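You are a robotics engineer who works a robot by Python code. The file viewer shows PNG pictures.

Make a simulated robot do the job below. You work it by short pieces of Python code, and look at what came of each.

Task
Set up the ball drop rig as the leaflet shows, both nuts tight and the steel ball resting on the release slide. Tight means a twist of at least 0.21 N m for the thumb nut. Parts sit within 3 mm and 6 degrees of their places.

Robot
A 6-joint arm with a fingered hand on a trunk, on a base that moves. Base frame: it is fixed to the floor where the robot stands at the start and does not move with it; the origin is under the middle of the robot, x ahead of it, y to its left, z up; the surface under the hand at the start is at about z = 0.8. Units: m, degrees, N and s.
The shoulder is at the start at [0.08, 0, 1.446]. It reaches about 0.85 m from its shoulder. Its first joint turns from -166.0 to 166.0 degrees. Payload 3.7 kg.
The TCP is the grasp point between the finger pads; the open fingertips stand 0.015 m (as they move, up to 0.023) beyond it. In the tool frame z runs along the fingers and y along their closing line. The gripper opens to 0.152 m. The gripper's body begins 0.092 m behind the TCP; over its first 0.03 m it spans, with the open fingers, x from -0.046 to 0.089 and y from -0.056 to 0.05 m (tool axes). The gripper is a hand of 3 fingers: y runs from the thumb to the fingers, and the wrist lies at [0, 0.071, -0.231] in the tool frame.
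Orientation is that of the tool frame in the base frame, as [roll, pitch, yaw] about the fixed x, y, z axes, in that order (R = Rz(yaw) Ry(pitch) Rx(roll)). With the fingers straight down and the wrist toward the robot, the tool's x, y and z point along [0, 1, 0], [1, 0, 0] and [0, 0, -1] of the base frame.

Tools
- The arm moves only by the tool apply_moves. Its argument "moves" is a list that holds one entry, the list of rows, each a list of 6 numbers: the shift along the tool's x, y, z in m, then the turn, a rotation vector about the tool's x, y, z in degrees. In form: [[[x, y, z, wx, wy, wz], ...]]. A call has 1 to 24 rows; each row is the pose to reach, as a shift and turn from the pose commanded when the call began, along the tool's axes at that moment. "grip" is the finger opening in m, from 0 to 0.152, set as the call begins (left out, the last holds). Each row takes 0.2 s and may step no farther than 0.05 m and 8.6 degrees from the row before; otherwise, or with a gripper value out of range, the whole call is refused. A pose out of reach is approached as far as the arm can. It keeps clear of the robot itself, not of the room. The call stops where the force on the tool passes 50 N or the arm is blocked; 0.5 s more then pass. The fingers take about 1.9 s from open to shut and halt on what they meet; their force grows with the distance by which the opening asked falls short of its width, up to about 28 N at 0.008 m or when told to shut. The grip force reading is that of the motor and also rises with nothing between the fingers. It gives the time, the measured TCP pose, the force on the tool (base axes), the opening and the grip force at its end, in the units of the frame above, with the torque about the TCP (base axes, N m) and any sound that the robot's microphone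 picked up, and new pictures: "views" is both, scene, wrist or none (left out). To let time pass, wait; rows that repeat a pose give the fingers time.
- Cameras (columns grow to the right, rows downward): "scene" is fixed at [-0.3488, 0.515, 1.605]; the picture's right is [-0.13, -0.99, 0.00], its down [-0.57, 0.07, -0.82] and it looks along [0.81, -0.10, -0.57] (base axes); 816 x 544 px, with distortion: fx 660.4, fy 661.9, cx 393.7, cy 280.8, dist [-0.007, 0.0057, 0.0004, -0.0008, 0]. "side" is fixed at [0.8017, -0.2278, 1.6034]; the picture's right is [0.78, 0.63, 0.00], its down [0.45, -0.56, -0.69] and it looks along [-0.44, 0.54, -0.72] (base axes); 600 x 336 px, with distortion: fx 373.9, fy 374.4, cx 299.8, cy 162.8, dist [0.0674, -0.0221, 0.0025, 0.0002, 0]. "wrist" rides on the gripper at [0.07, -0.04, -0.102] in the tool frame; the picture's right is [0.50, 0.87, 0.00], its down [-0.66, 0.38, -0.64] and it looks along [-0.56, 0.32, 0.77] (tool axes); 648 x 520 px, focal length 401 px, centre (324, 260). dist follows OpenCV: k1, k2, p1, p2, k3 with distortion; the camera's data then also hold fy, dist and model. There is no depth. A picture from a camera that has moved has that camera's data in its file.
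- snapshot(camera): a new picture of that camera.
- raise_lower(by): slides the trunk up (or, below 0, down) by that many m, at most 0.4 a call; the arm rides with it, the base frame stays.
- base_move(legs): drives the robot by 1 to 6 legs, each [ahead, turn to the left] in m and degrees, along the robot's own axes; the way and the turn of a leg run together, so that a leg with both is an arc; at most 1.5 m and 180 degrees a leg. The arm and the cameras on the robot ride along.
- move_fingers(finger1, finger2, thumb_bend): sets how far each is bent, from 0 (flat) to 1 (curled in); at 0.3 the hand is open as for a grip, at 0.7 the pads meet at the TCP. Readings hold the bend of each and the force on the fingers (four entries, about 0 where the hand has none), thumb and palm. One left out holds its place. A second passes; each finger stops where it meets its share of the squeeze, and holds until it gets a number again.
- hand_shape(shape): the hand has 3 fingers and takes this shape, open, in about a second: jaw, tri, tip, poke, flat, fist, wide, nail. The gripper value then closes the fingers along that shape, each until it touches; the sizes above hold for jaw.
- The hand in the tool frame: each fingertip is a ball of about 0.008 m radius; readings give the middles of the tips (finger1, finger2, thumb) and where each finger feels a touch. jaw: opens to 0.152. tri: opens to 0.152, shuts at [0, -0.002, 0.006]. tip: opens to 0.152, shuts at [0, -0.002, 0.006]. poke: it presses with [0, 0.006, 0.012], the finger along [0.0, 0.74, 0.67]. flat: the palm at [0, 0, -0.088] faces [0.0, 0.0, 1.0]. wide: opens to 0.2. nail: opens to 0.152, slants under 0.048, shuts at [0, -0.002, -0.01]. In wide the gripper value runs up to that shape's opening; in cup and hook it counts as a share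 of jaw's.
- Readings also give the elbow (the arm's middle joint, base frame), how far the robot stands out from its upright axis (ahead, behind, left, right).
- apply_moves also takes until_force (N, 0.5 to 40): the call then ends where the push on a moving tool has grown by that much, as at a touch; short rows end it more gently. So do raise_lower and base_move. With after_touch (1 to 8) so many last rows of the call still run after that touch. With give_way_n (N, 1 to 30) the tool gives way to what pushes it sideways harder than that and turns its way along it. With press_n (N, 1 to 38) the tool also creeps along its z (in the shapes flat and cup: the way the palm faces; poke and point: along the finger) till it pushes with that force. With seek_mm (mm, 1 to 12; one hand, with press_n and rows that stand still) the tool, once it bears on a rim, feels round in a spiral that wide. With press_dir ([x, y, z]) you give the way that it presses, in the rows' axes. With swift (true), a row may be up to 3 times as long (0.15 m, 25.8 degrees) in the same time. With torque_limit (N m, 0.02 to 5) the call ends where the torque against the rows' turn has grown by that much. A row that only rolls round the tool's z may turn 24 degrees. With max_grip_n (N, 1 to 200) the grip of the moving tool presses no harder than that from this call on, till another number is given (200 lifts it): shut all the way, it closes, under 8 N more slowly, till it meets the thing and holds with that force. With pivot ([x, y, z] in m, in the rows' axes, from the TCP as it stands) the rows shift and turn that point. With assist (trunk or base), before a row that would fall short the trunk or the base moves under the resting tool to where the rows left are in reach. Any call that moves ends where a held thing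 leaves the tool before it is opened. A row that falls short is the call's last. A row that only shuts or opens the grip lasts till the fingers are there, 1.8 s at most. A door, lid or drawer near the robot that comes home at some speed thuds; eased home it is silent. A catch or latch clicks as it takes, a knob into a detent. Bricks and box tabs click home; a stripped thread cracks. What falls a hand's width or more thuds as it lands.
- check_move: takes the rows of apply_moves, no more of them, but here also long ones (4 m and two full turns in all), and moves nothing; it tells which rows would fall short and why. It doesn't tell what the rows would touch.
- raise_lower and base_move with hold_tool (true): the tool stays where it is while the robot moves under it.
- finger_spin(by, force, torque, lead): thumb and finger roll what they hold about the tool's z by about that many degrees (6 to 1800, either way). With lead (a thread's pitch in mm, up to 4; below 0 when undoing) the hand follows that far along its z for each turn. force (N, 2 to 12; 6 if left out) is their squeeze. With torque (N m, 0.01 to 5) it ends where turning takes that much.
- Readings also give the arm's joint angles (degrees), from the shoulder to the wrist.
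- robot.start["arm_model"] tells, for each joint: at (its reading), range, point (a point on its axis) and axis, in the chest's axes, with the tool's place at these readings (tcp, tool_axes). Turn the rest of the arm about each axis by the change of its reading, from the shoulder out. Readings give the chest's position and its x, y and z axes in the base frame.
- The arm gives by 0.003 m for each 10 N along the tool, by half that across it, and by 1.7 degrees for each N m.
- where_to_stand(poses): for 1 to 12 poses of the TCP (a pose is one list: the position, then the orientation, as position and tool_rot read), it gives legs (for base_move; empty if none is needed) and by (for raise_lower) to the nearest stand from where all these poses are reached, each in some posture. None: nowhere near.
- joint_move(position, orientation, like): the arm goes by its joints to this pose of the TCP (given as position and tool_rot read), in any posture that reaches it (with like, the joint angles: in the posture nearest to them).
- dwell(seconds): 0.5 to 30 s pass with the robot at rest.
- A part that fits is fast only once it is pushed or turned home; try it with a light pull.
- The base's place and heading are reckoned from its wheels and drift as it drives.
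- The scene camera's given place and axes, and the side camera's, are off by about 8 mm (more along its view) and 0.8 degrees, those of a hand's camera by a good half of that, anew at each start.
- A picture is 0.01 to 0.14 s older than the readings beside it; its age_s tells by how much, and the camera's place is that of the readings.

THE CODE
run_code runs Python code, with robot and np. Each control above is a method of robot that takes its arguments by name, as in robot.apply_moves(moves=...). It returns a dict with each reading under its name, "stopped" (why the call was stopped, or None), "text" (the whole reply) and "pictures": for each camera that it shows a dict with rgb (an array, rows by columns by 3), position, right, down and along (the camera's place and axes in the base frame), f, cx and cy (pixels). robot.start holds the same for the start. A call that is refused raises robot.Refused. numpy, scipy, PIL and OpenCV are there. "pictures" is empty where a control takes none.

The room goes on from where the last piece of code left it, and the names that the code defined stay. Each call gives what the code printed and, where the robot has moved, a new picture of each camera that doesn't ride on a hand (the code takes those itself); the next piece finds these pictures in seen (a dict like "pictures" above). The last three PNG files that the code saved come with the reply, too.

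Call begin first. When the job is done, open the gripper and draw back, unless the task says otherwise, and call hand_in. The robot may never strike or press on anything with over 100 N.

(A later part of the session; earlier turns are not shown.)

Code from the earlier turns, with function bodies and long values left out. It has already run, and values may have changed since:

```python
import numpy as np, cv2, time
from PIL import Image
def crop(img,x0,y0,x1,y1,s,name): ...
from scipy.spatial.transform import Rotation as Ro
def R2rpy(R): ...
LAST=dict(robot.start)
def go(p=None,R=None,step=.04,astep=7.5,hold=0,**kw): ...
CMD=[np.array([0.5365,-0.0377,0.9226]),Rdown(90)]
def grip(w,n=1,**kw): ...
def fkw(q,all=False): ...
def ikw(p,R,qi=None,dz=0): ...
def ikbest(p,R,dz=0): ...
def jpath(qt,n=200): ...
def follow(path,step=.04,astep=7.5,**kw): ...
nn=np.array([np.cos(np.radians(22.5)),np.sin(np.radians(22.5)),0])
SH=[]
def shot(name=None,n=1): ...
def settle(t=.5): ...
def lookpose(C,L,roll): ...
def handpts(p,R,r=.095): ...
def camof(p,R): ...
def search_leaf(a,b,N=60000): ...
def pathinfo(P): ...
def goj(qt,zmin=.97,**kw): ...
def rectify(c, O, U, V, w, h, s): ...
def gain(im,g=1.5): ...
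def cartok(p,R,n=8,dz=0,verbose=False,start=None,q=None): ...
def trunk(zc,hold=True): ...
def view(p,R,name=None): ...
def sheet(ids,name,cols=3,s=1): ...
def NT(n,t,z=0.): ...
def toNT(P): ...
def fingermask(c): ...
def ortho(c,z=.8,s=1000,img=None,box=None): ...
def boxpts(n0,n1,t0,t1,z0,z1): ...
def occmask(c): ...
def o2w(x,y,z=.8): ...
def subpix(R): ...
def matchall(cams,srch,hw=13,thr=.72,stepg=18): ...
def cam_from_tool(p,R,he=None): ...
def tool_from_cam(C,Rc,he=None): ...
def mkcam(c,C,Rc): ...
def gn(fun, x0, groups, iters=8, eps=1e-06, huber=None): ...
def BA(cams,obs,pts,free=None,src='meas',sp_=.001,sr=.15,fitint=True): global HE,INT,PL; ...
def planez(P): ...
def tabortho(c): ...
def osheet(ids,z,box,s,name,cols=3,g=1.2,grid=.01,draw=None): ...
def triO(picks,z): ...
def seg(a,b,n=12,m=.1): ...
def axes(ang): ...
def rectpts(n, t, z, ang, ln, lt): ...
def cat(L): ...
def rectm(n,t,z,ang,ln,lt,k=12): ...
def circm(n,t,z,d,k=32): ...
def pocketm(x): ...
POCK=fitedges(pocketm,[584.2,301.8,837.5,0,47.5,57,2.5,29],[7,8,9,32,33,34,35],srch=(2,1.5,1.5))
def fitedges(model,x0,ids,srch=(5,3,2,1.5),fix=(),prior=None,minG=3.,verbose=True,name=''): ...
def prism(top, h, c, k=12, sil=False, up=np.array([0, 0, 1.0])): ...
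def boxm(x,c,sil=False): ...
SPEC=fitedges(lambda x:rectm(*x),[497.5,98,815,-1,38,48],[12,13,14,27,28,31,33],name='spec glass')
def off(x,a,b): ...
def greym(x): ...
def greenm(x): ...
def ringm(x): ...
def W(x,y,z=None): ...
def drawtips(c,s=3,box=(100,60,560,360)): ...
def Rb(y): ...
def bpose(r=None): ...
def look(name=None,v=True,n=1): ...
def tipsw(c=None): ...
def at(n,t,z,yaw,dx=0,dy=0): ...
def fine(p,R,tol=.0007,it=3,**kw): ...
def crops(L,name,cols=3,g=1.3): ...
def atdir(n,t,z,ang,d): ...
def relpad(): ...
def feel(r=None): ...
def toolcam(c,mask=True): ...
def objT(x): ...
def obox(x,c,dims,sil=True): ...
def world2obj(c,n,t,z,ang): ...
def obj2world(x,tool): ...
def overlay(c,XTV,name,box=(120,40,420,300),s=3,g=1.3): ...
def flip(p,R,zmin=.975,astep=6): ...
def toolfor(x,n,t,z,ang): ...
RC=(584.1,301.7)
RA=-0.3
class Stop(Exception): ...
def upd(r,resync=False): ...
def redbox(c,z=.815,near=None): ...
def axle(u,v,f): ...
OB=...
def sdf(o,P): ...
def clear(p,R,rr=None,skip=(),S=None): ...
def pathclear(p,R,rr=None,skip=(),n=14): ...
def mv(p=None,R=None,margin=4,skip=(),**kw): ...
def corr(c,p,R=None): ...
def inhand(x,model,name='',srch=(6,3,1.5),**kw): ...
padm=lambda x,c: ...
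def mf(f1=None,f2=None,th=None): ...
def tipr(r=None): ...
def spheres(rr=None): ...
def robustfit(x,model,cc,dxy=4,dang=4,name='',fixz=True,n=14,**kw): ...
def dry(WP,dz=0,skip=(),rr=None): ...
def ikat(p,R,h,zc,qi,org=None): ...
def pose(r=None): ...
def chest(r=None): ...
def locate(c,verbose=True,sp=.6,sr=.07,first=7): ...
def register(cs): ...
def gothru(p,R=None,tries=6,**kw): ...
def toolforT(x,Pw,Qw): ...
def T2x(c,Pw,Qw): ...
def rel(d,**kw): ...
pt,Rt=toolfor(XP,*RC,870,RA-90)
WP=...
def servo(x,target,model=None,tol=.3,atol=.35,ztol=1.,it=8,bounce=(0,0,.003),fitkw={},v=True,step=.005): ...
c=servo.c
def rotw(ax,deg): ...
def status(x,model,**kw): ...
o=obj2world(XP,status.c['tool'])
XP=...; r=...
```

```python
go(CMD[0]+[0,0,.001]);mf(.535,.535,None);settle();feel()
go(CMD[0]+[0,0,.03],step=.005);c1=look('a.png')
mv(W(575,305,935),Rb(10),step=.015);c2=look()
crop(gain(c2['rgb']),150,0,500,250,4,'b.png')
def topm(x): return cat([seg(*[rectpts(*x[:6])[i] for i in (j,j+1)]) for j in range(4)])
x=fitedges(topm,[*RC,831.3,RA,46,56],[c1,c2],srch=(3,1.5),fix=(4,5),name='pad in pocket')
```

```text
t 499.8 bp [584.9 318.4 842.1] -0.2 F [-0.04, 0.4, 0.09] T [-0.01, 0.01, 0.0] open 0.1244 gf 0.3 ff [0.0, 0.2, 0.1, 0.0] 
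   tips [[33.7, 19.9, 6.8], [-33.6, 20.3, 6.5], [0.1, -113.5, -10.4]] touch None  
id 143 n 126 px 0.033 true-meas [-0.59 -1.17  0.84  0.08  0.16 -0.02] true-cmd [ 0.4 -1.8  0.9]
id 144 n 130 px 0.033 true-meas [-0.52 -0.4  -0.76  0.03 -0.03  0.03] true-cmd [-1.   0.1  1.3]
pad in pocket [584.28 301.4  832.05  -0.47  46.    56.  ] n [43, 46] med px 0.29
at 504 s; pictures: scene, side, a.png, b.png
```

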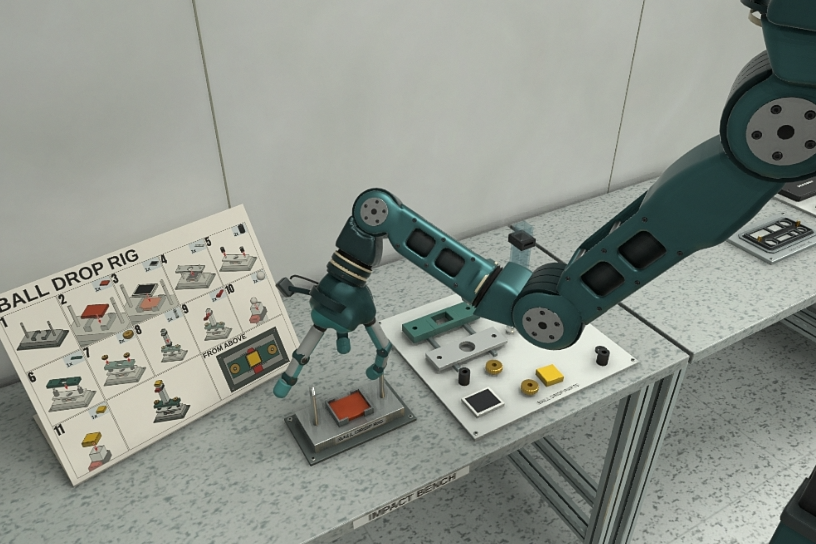

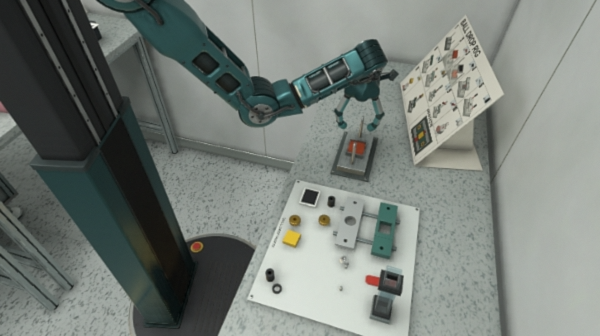

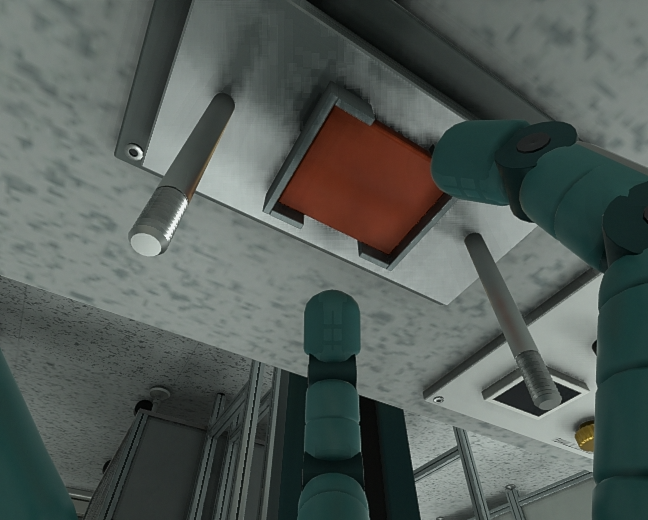

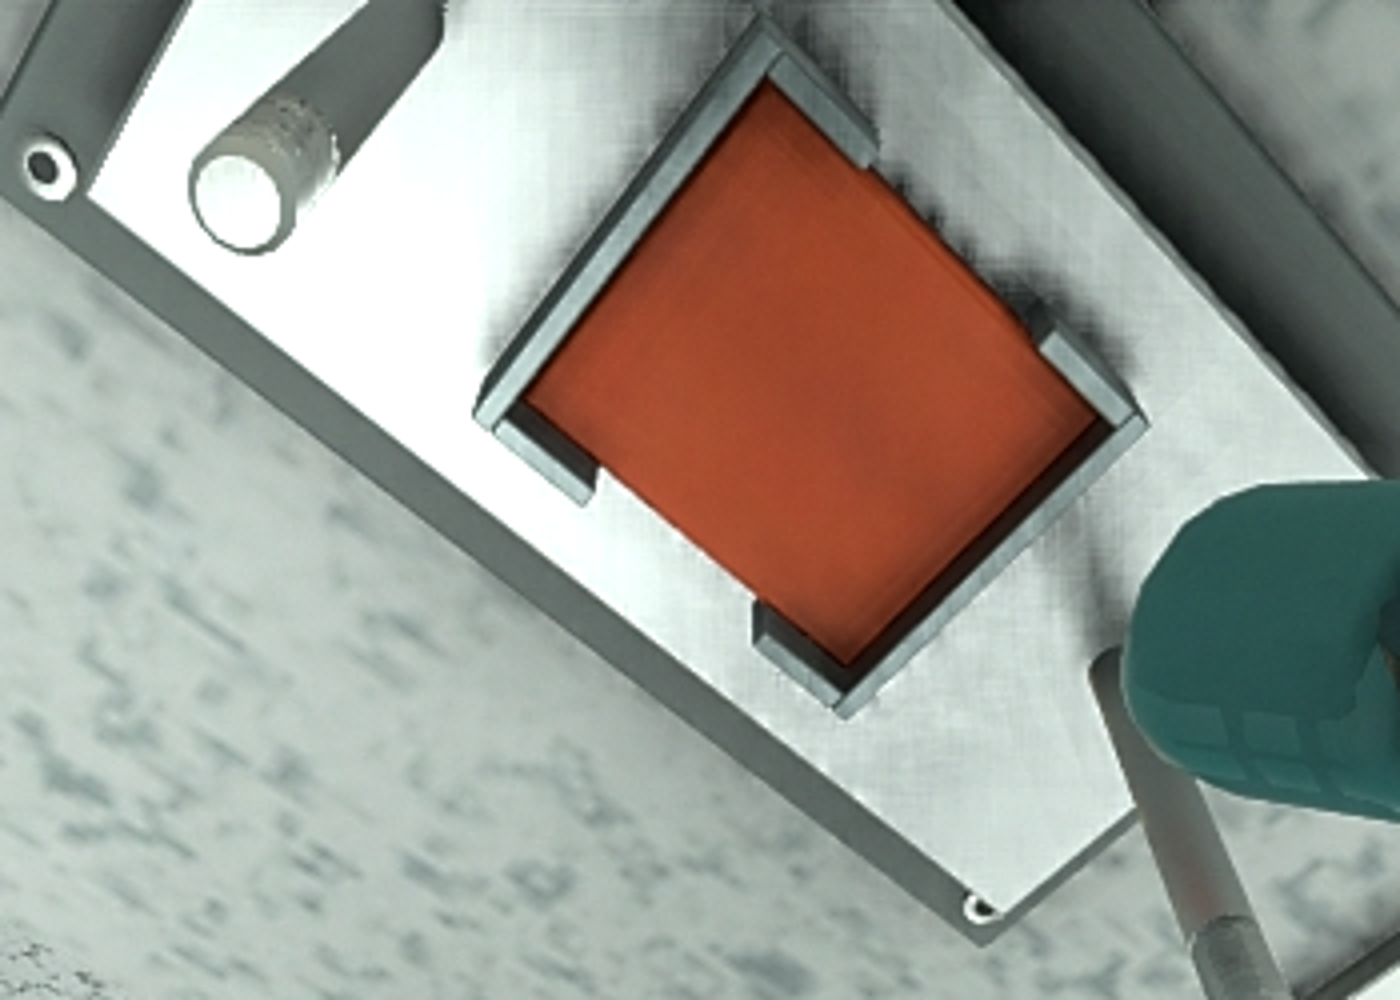

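```python
mv(W(510,200,925),Rb(0),step=.025)
mv(W(505,75,880),Rb(0),step=.02)
mf(.665,.665,None);settle(1.5);print(tipr())
c=look('a.png')
SPEC2=fitedges(lambda x:rectm(*x),SPEC,[c],fix=(2,4,5),name='spec glass');assert np.linalg.norm(SPEC2[:2]-SPEC[:2])<2
pg=W(SPEC[0],SPEC[1]-28-12+7,825.5);print(clear(pg,Rb(0)),clear(pg+W(0,75),Rb(0),skip=('spec',)))
mv(*corr(c,pg+[0,0,.012],Rb(0)),step=.01);c=look();print(toNT(c['tool'][0]-pg)*1000,tipsw(c))
mv(*corr(c,pg),step=.004,margin=1);feel();shot('b.png')
```

```text
(array([ 16. ,  15.6, 115.2]), array([  6.4,   7. , -12.3]))
id 145 n 36 px 0.043 true-meas [-0.59  1.4   0.67  0.02  0.05 -0.01] true-cmd [-1.2  0.3 -0.1]
spec glass [498.43  97.11 816.52  -0.15  37.66  47.76] n [48] med px 0.13
[('spec', 4.0), ('nut1', 12.1), ('nut2', 16.3), ('sp1', 34.8)] [('sp1', 20.6), ('block', 36.7), ('studR', 46.8), ('grey', 57.0)]
id 146 few matches 0
[ 0.8895 -0.7374 11.2   ] [[513.2943  55.3365 830.3105]
 [485.3934  56.2788 829.6635]
 [499.2022 178.3743 849.2012]]
t 513.1 bp [497.8  64.1 824.1] 0.1 F [0.9, -0.2, 0.5] T [-0.01, -0.02, 0.01] open 0.1098 gf 0.0 ff [0.0, 0.0, 0.0, 0.0] 
   tips [[13.9, 7.9, 6.4], [-14.0, 6.9, 7.0], [0.1, -115.2, -12.3]] touch None
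at 513 s; pictures: scene, side, a.png, b.png
```

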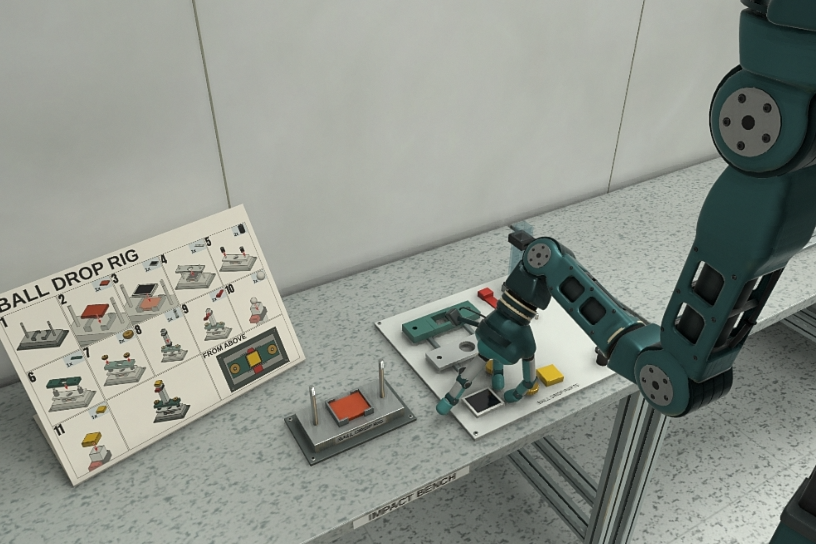

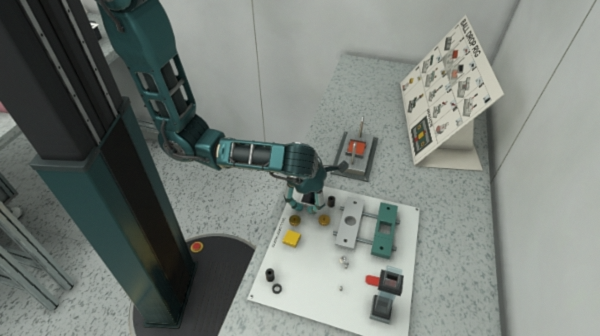

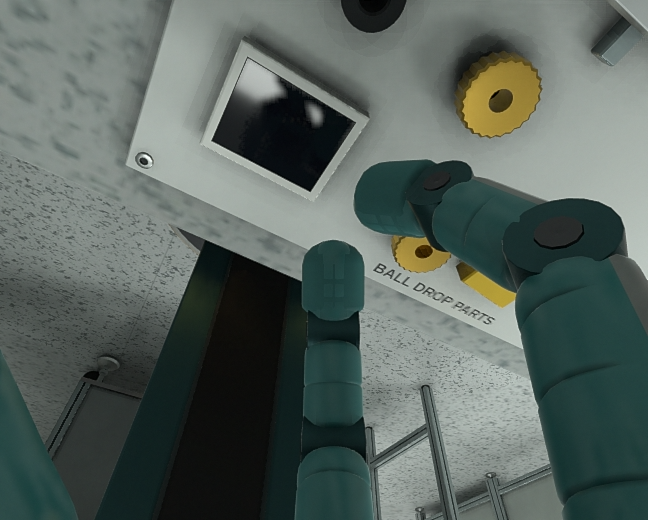

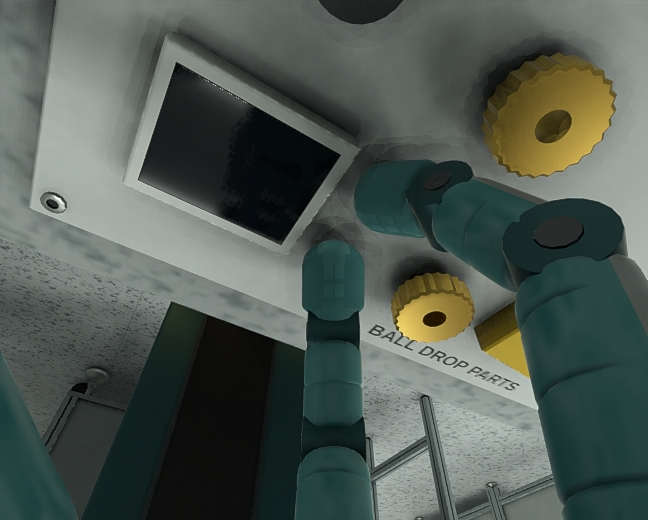

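```python
SD=(45.8,55.8,7.5)
def orect(x,a,b,dz=0,k=20):
    p,R=objT(x);top=[p+R@np.array([sa*a/2000,sb*b/2000,dz/1000]) for sa,sb in((1,1),(-1,1),(-1,-1),(1,-1),(1,1))]
    return cat([seg(top[i],top[i+1],k) for i in range(4)])
def specm(x,c): 
    X,T=orect(x,37.7,47.8);return X,T,np.ones(len(X),bool)
c=SH[-1];XS=fitedges(specm,world2obj(c,*SPEC[:4]),[toolcam(c)],name='spec')
SKIP={'spec'}
mv(CMD[0]+W(0,45),step=.003);feel();XS=inhand(XS+[0,4,0,0,0,0],specm,'pushed');c=look(v=False);o=obj2world(XS,c['tool']);print(o)
mv(CMD[0]+W(0,167.7-o[1]),step=.0015);feel()
go(CMD[0]+W(0,-4,2));c=look('a.png')
x0=world2obj(c,498.5,168.5,813,0);x0[3]-=10
cc=toolcam(c);cands=[robustfit(x0+[0,0,0,d,0,0],specm,cc,n=6,name='ramp') for d in (0,20)]
for x in cands: print(obj2world(x,c['tool']))
Image.fromarray(np.hstack([overlay(cc,specm(x,cc),None,box=(80,0,320,300)) for x in cands])).save('b.png')
```

```text
spec [  1.22 -33.58   9.07   0.08  -0.81   0.41] n [66] med px 0.08
t 516.5 bp [498.6 108.6 826.4] 0.1 F [-0.5, 0.5, 0.3] T [0.0, 0.01, -0.01] open 0.1098 gf 0.0 ff [0.0, 0.1, 0.0, 0.1] 
   tips [[13.9, 7.9, 6.4], [-13.6, 7.9, 6.0], [0.1, -115.2, -12.3]] touch None  
pushed [  7.51 -28.74  -4.21   1.34  10.38   1.26] n [55] med px 0.09
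[505.593  136.5711 830.8221  -1.1864 -10.5388  -1.5079]
t 521.4 bp [499.  139.1 826.7] 0.1 F [0.5, 0.4, -0.1] T [-0.03, 0.01, 0.03] open 0.1098 gf 0.1 ff [0.0, 0.0, 0.1, 0.0] 
   tips [[13.9, 7.9, 6.4], [-13.6, 7.9, 6.0], [0.1, -115.2, -12.3]] touch None  
id 150 n 63 px 0.075 true-meas [-0.04 -2.13  0.62  0.25  0.03 -0.12] true-cmd [-0.9 -1.7 -0.3]
ramp [  0.85 -31.71  14.06 -11.69  -0.44   0.02] inliers 74
ramp [ -0.22 -34.    15.76   4.04  -2.42  -0.54] inliers 29
[498.0372 166.5468 814.2578  -0.014    0.2646  11.2739]
[496.9797 168.8467 812.5586   0.555    2.2493  -4.3736]
at 523 s; pictures: scene, side, a.png, b.png
```

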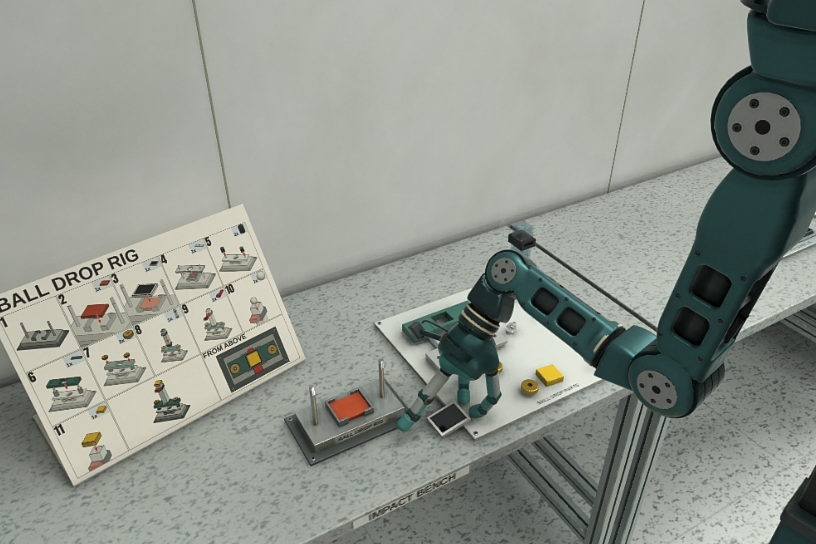

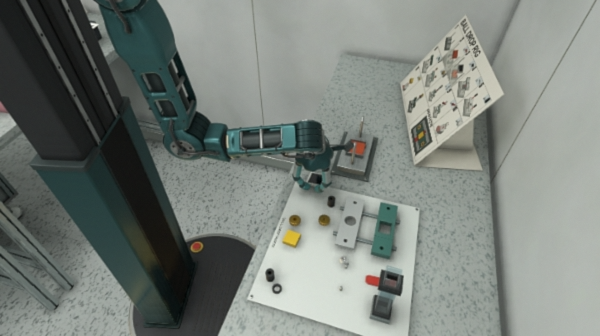

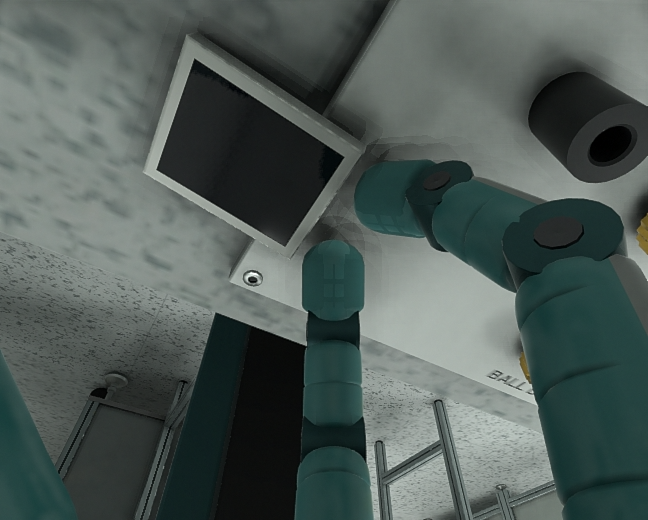

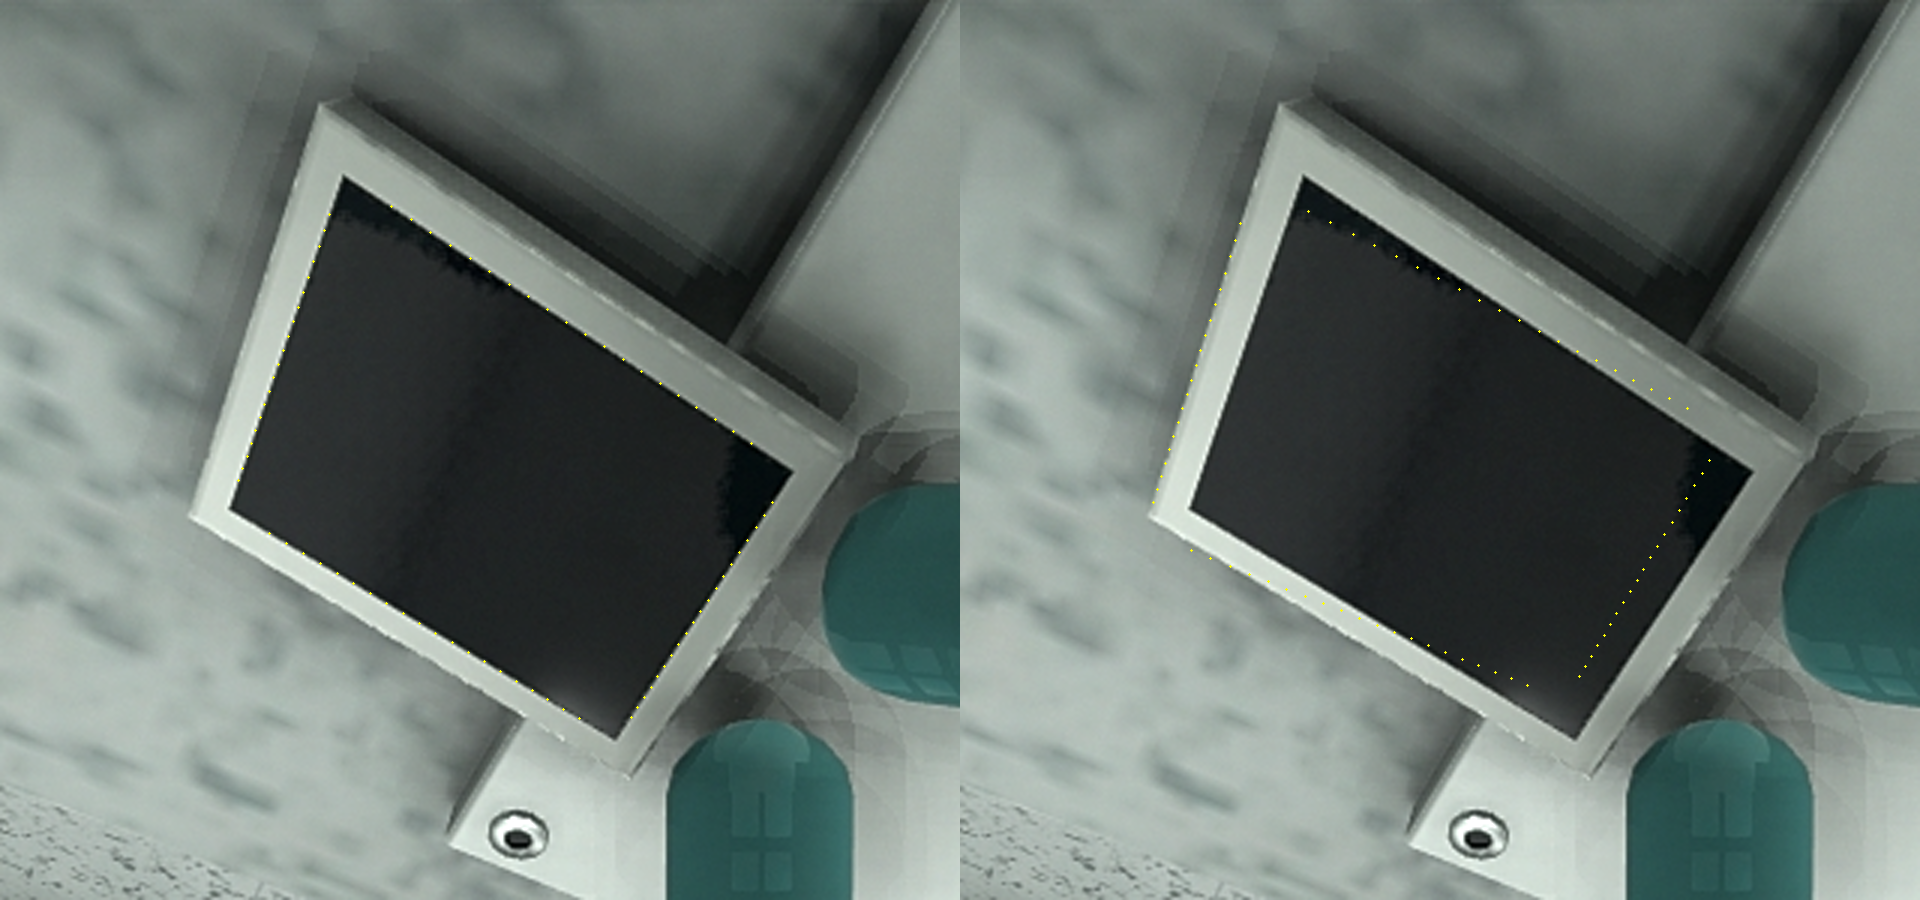

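```python
XS=cands[0];p_,R_=objT(XS);Pw=c['tool'][0]+c['tool'][1]@p_;Qw=c['tool'][1]@R_;so=obj2world(XS,c['tool'])
go(CMD[0]+W(0,-2,22),step=.008)
mf(.535,.535,None);settle(1.0);print(tipr())
Rg=rotw(nn,-6)@Rb(0);print(toNT(Rg[:,2]))
pg=W(so[0],so[1]+.8,811.4)-Rg@np.array([0,.017,.007])
print(toNT(pg)*1000,clear(pg,Rg,skip=('spec',)),(spheres()[:,:3]@Rg.T+pg*1000)[:,2].min())
mv(pg+[0,0,.025],Rg,step=.008,astep=2);c=look('a.png')
XS=fitedges(specm,T2x(c,Pw,Qw),[toolcam(c)],name='ramp');print(obj2world(XS,c['tool']))
mv(*corr(c,pg+[0,0,.009],Rg),step=.005);c=look();XS=fitedges(specm,T2x(c,Pw,Qw),[toolcam(c)],name='ramp');print(obj2world(XS,c['tool']),toNT(c['tool'][0]-pg)*1000,tipsw(c))
```

```text
(array([ 41. ,  41.4, 114. ]), array([  6.3,   5.9, -10.8]))
[ 0.     -0.1045 -0.9945]
[498.0372 184.9854 816.5847] [('studR', -0.7), ('block', 35.2), ('sp1', 44.6), ('grey', 51.1)] 813.884565841968
id 151 n 143 px 0.092 true-meas [ 0.01 -1.15 -0.16  0.02 -0.07 -0.04] true-cmd [1.  0.1 0.6]
ramp [-0.79 14.99 29.4  -5.37  0.02  0.14] n [63] med px 0.06
[498.1056 166.9414 814.3171  -0.0617   0.1986  10.8157]
id 152 n 131 px 0.128 true-meas [ 0.29  0.28 -0.06  0.02 -0.01  0.01] true-cmd [-0.3 -1.1  1.1]
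ramp [ 1.7  16.03 13.73 -4.68 -0.07  0.09] n [66] med px 0.06
[498.0524 166.9916 814.2142  -0.0685   0.1429  10.8051] [-1.6743 -0.5763  9.5503] [[531.9662 163.5641 822.0086]
 [460.4671 163.2769 822.5428]
 [495.5092 298.9086 824.5817]]
at 530 s; pictures: scene, side, a.png
```

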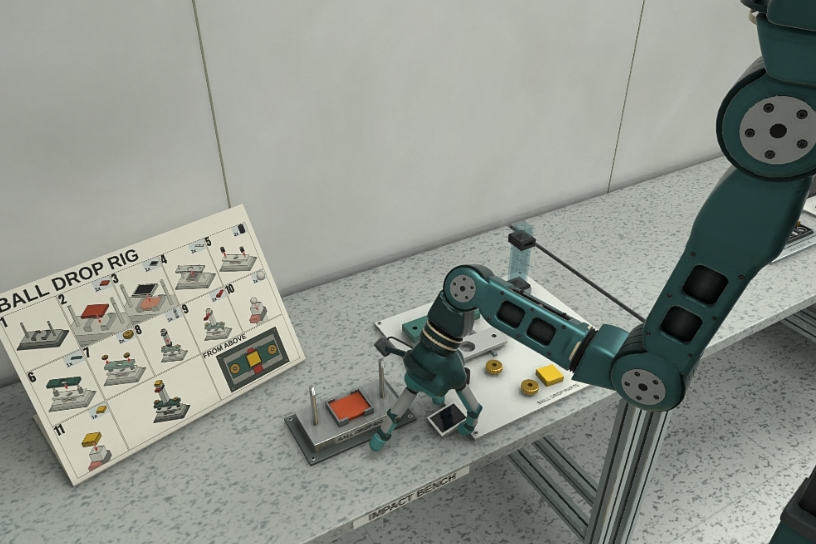

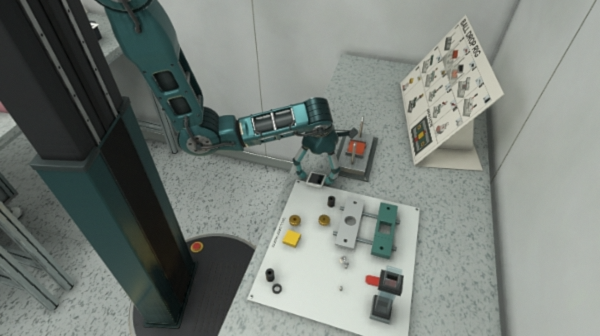

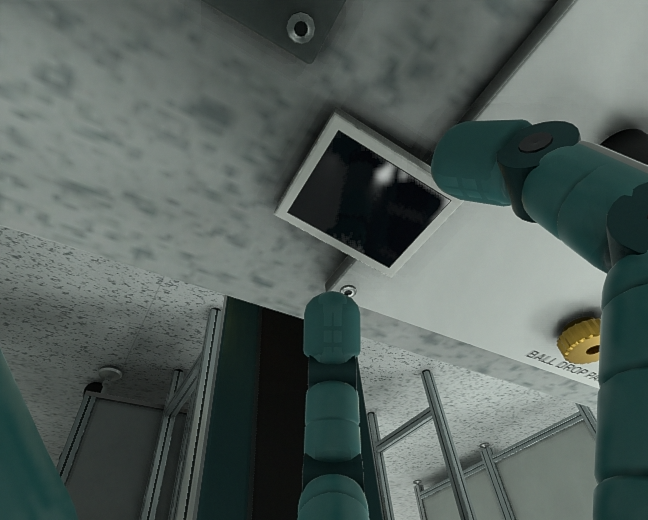

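```python
pg=pg+W(0,.6,0)
r=go(corr(c,pg)[0],step=.002,until_force=2,max_grip_n=14);print(r['stopped']);XS=status(T2x(dict(tool=(pg,Rg)),Pw,Qw),specm);print(tipsw(status.c))
for k in range(3):
    mf(.61+.003*k,.61+.003*k,None);settle(.5);feel()
    tc_=LAST.get('touch') or [None]*3
    if min(LAST['finger forces'][:2])>2 and tc_[0] and tc_[1] and max(tc_[1][2],tc_[0][2])<.012: break
XS=inhand(XS,specm,'closed')
r=go(CMD[0]+[0,0,.005],step=.0015);settle();feel();XS=inhand(XS,specm,'lifted');overlay(inhand.cc,specm(XS,inhand.cc),'a.png')
```

```text
None
in hand [-0.59 18.05  3.58 -4.6  -0.01  0.07] world [498.31 167.07 814.69  -0.04  -0.02  10.75] nm 111
t 531.5 bp [499.2 185.7 814.7] 0.0 F [-0.14, 0.59, 0.51] T [0.04, 0.0, 0.0] open 0.1252 gf 0.2 ff [0.1, 0.0, 0.1, 0.0] 
   tips [[35.6, 20.3, 6.3], [-35.9, 20.6, 5.9], [-0.8, -114.0, -10.8]] touch None  
[[534.4975 164.5517 812.2464]
 [462.9975 164.2637 812.6391]
 [498.0338 299.8966 814.696 ]]
t 532.9 bp [499.2 185.7 814.9] 0.0 F [-0.27, -0.01, 0.26] T [0.03, -0.03, 0.02] open 0.1207 gf 4.3 ff [4.2, 4.3, 0.1, 0.0] 
   tips [[28.3, 16.8, 8.3], [-28.7, 16.1, 6.6], [-0.8, -114.0, -10.8]] touch [[0.0235, 0.0166, 0.0073], [-0.0239, 0.0171, 0.007], None]  
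closed [ 0.75 16.54  3.67 -4.15 -0.09  0.54] n [51] med px 0.05
t 534.5 bp [496.6 187.6 821.5] 0.1 F [-0.27, -0.08, -0.39] T [0.01, 0.01, 0.0] open 0.1208 gf 4.2 ff [4.2, 4.2, 0.0, 0.0] 
   tips [[30.7, 17.2, 7.8], [-28.7, 16.1, 6.6], [-0.8, -114.0, -10.8]] touch [[0.0233, 0.017, 0.0076], [-0.0231, 0.0163, 0.0072], None]  
lifted [ 0.8  16.6   4.01 -4.35 -0.8   0.7 ] n [63] med px 0.05
at 535 s; pictures: scene, side, a.png
```

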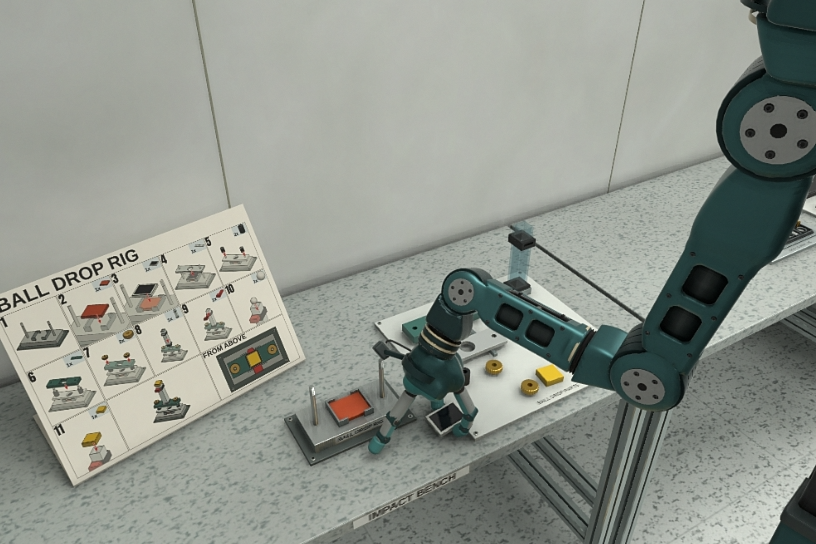

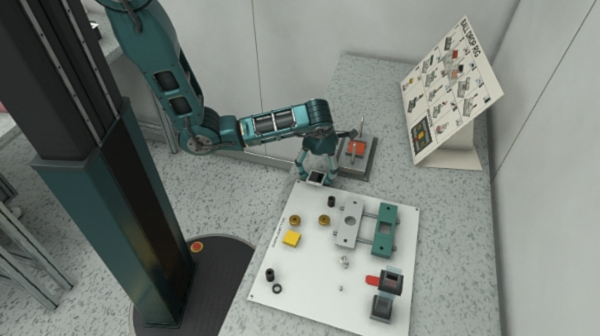

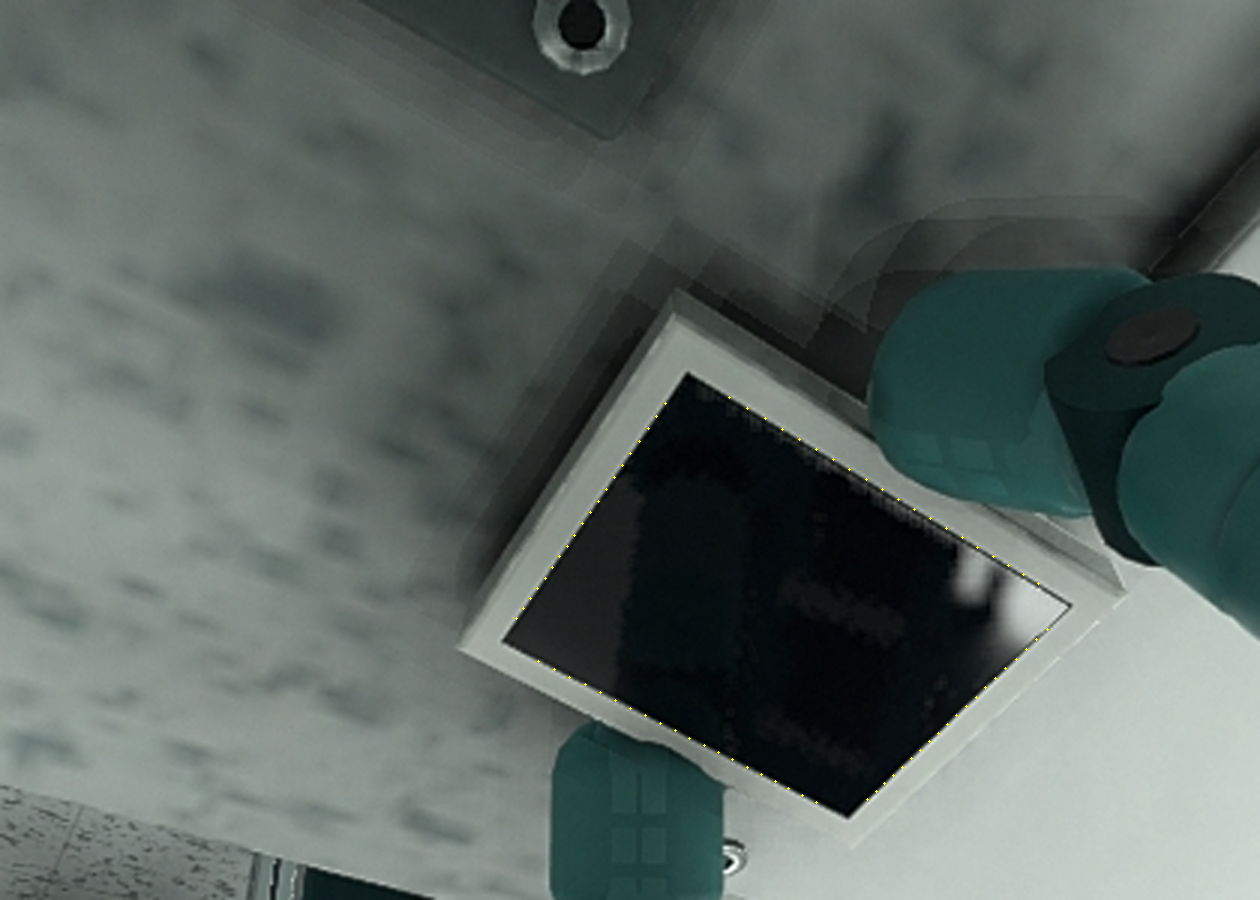

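```python
OB.pop('spec');SKIP=set()
pt,Rt=toolfor(XS,*RC,872,RA)
print(clear(*toolfor(XS,*RC,841,RA),skip=('block',)))
mv(CMD[0]+W(-5,0,30),step=.006,margin=0)
for p,R in [(W(490,240,872),Rb(0)),(W(500,317,878),Rt),(pt,Rt)]:
    mv(p,R,step=.012,astep=2.5);XS=inhand(XS,specm,str(LAST['finger forces'][:2]))
XS,e=servo(XS,(*RC,855,RA),specm,tol=.6,it=2)
XS,e=servo(XS,(*RC,848.3,RA),specm,tol=.22);c=servo.c
overlay(c,[pocketm(POCK),circm(584.16,361.55,907.4,6.5)],'a.png',box=(60,0,520,400),s=3,g=1.6)
```

```text
[('studL', 5.0), ('studR', 34.4), ('grey', 162.4), ('green', 166.9)]
[4.2, 4.2] [ 0.69 16.66  4.18 -4.53 -0.9   0.65] n [64] med px 0.04
[4.2, 4.3] [ 0.67 16.68  4.2  -4.56 -0.91  0.68] n [50] med px 0.05
[4.2, 4.2] [ 0.66 16.68  4.25 -4.59 -0.94  0.71] n [45] med px 0.04
0 err [-1.32 -1.71 16.7   0.07] tilt [ 0.17 -0.22] nm 192 F [0.0, -0.13, -0.59] [4.3, 4.2, 0.0]
1 err [ 0.75  0.81 -0.22  0.05] tilt [ 0.25 -0.2 ] nm 130 F [-0.41, -0.11, -0.01] [4.2, 4.2, 0.1]
0 err [0.19 0.2  7.55 0.03] tilt [ 0.25 -0.21] nm 133 F [-0.04, -0.35, 0.08] [4.2, 4.2, 0.0]
1 err [ 0.5   0.5  -0.31  0.04] tilt [ 0.26 -0.22] nm 132 F [0.05, -0.18, -0.52] [4.2, 4.2, 0.1]
2 err [0.28 0.15 0.36 0.05] tilt [ 0.24 -0.23] nm 132 F [0.13, -0.17, 0.01] [4.2, 4.1, 0.0]
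3 err [-0.37 -0.31 -0.14  0.05] tilt [ 0.25 -0.22] nm 133 F [0.26, 0.03, -0.1] [4.3, 4.1, 0.1]
4 err [-0.05  0.09  0.3   0.06] tilt [ 0.25 -0.21] nm 132 F [-0.19, -0.16, -0.52] [4.3, 4.2, 0.1]
at 552 s; pictures: scene, side, a.png
```

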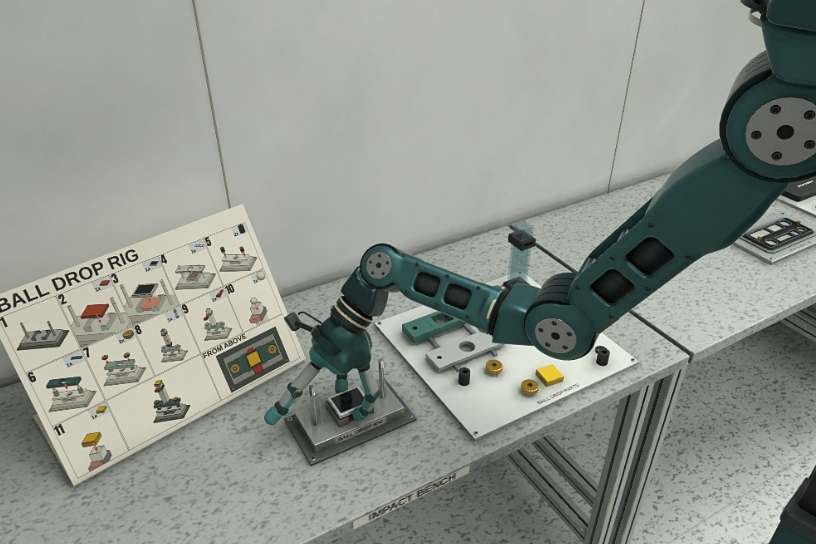

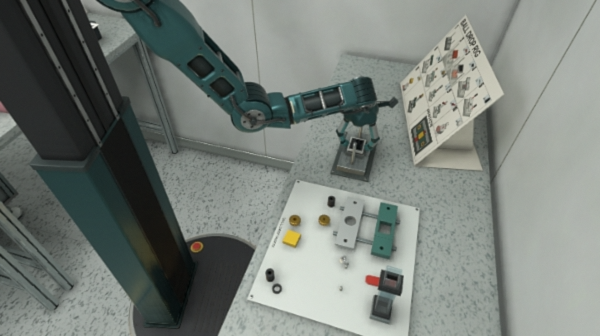

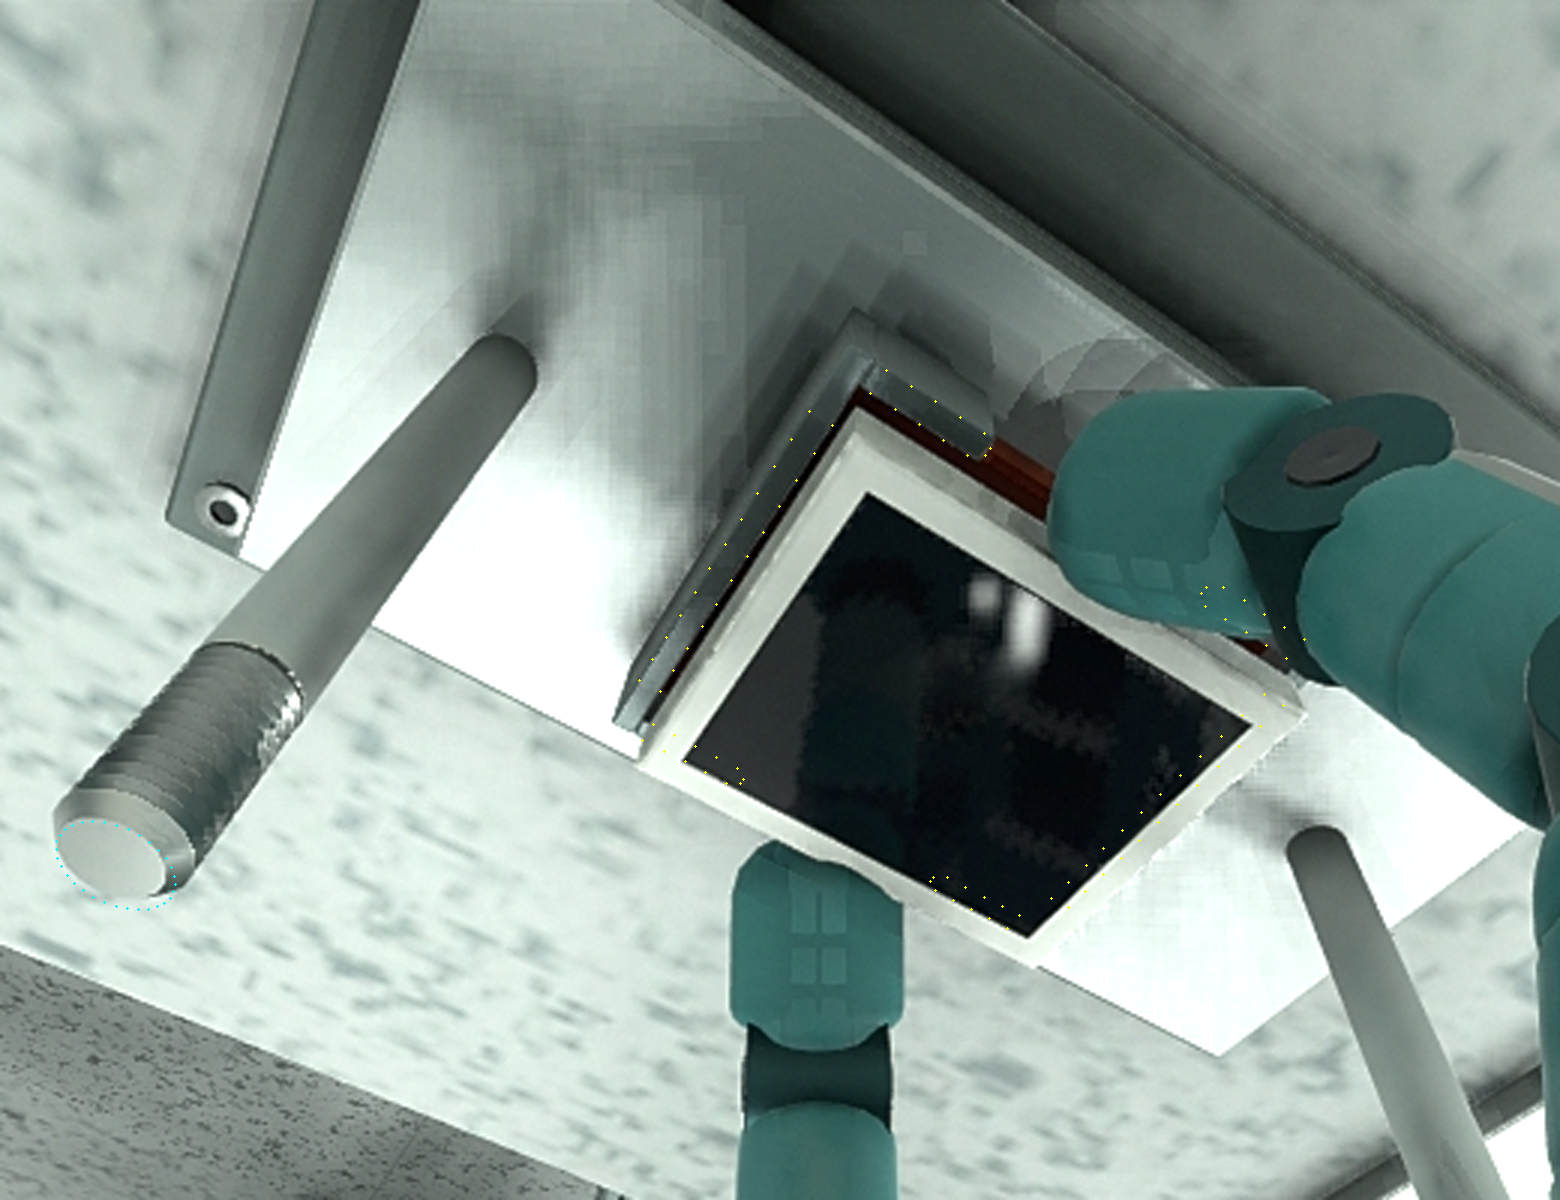

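```python
r=go(CMD[0]+[0,0,-.0045],step=.0045,until_force=2);print(r['stopped']);XS=status(XS,specm)
o=obj2world(XS,status.c['tool'])
if not r['stopped'] and o[2]<845.3:
    r=go(CMD[0]+[0,0,-(o[2]-839)/1000],step=.0015,until_force=2);print(r['stopped']);XS=status(XS,specm)
crop(gain(status.c['rgb']),180,60,560,380,3,'a.png')
```

```text
None
in hand [ 0.75 16.68  4.27 -4.56 -1.13  0.91] world [584.17 301.81 844.6   -0.43   0.4   -0.26] nm 131
t 552.7 bp [583.6 317.8 849.6] 0.4 F [-0.09, 0.36, -0.31] T [0.03, 0.0, 0.02] open 0.1208 gf 4.4 ff [4.3, 4.3, 0.1, 0.0] 
   tips [[30.7, 17.2, 7.8], [-28.7, 16.1, 6.6], [-0.8, -114.0, -10.8]] touch [[0.0232, 0.0169, 0.008], [-0.0226, 0.017, 0.0075], None]  
stopped in row 4: the force on the tool changed by as much as was asked; the commanded pose now lies on the row's line, as far along as the tool got
in hand [ 0.79 16.65  3.96 -4.59 -0.92  0.86] world [584.24 301.75 841.98  -0.41   0.2   -0.2 ] nm 130
t 554.5 bp [583.6 318.7 847.2] 0.3 F [-0.33, -0.14, 0.76] T [-0.02, -0.02, 0.01] open 0.1208 gf 4.6 ff [4.6, 4.8, 0.0, 0.0] 
   tips [[30.7, 17.2, 7.8], [-28.7, 16.1, 6.6], [-0.8, -114.0, -10.8]] touch [[0.0233, 0.0166, 0.0076], [-0.0229, 0.0173, 0.0073], None]
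at 554 s; pictures: scene, side, a.png
```

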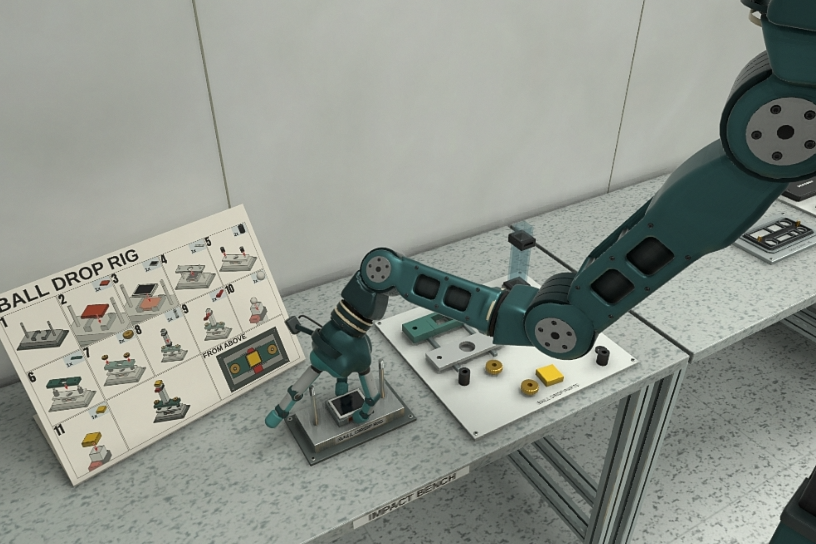

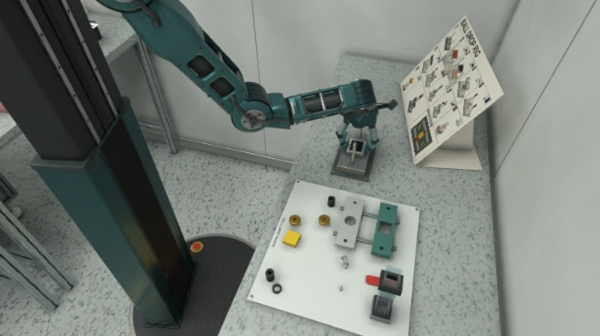

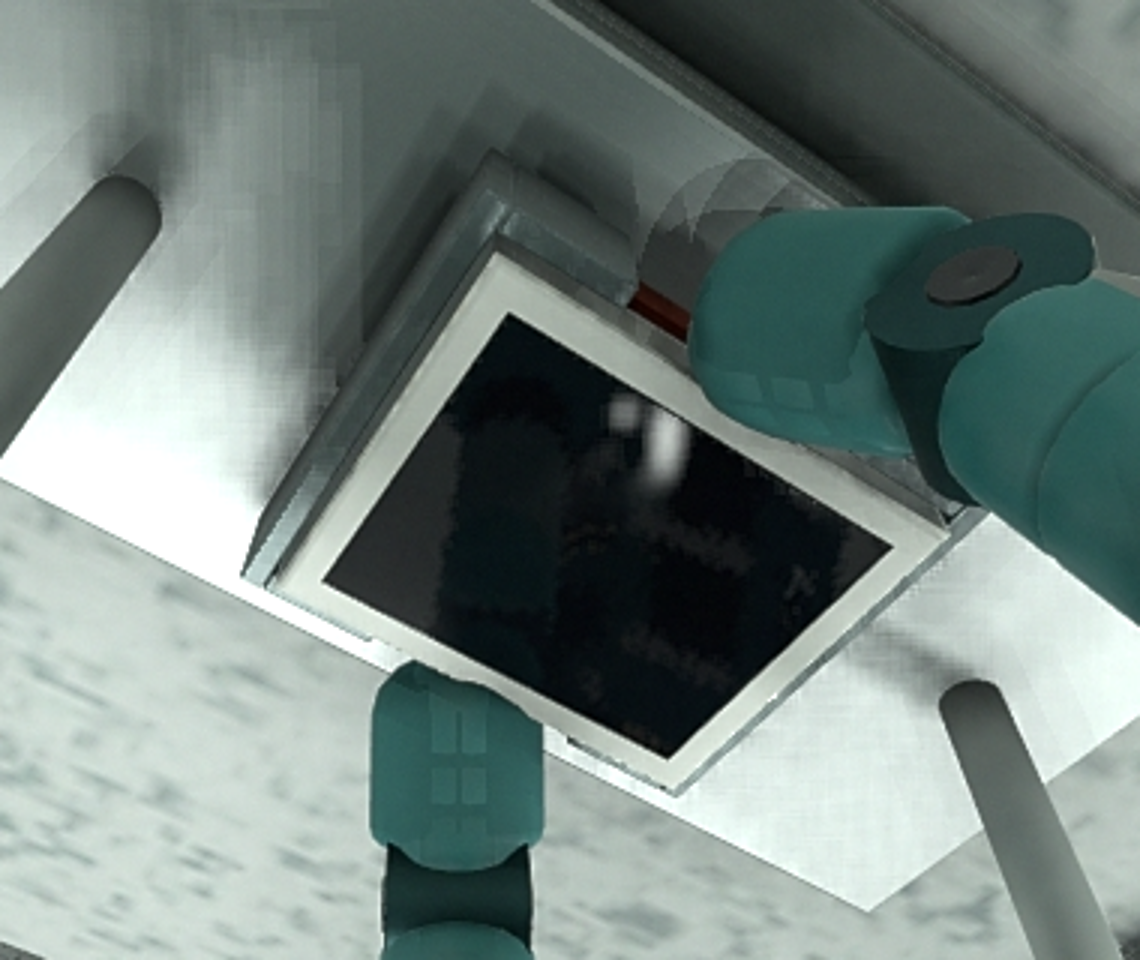

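```python
mf(.535,.535,None);settle();feel()
go(CMD[0]+[0,0,.03],step=.005);c1=look()
mv(W(575,305,935),Rb(10),step=.015);c2=look()
crop(gain(c2['rgb']),150,0,500,250,4,'b.png')
x=fitedges(lambda x:rectm(*x),[*RC,841,RA,37.7,47.8],[c1,c2],srch=(3,1.5),fix=(4,5),name='spec in pocket')
for c in (c1,c2): print(obj2world(fitedges(specm,world2obj(c,*x[:4]),[toolcam(c)],verbose=False,srch=(3,1.5)),c['tool']))
```

```text
t 555.8 bp [583.6 318.8 847. ] 0.3 F [0.11, -0.03, 0.11] T [-0.01, -0.01, 0.0] open 0.1248 gf 0.0 ff [0.1, 0.0, 0.0, 0.0] 
   tips [[34.8, 20.0, 7.5], [-35.0, 19.0, 5.9], [-0.8, -114.0, -10.8]] touch None  
id 168 n 199 px 0.04 true-meas [-0.16  0.41  0.84 -0.04 -0.15  0.06] true-cmd [-0.9  0.1 -0.6]
id 169 n 131 px 0.029 true-meas [-0.02  0.07  0.1  -0.04  0.   -0.04] true-cmd [-0.1 -0.4 -1.5]
spec in pocket [584.13 301.59 842.09  -0.42  37.7   47.8 ] n [47, 48] med px 0.14
[584.3162 301.6708 842.4086  -0.3986  -0.18    -0.4721]
[584.032  301.3654 841.2769  -0.5513   0.4694   1.5084]
at 560 s; pictures: scene, side, b.png
```

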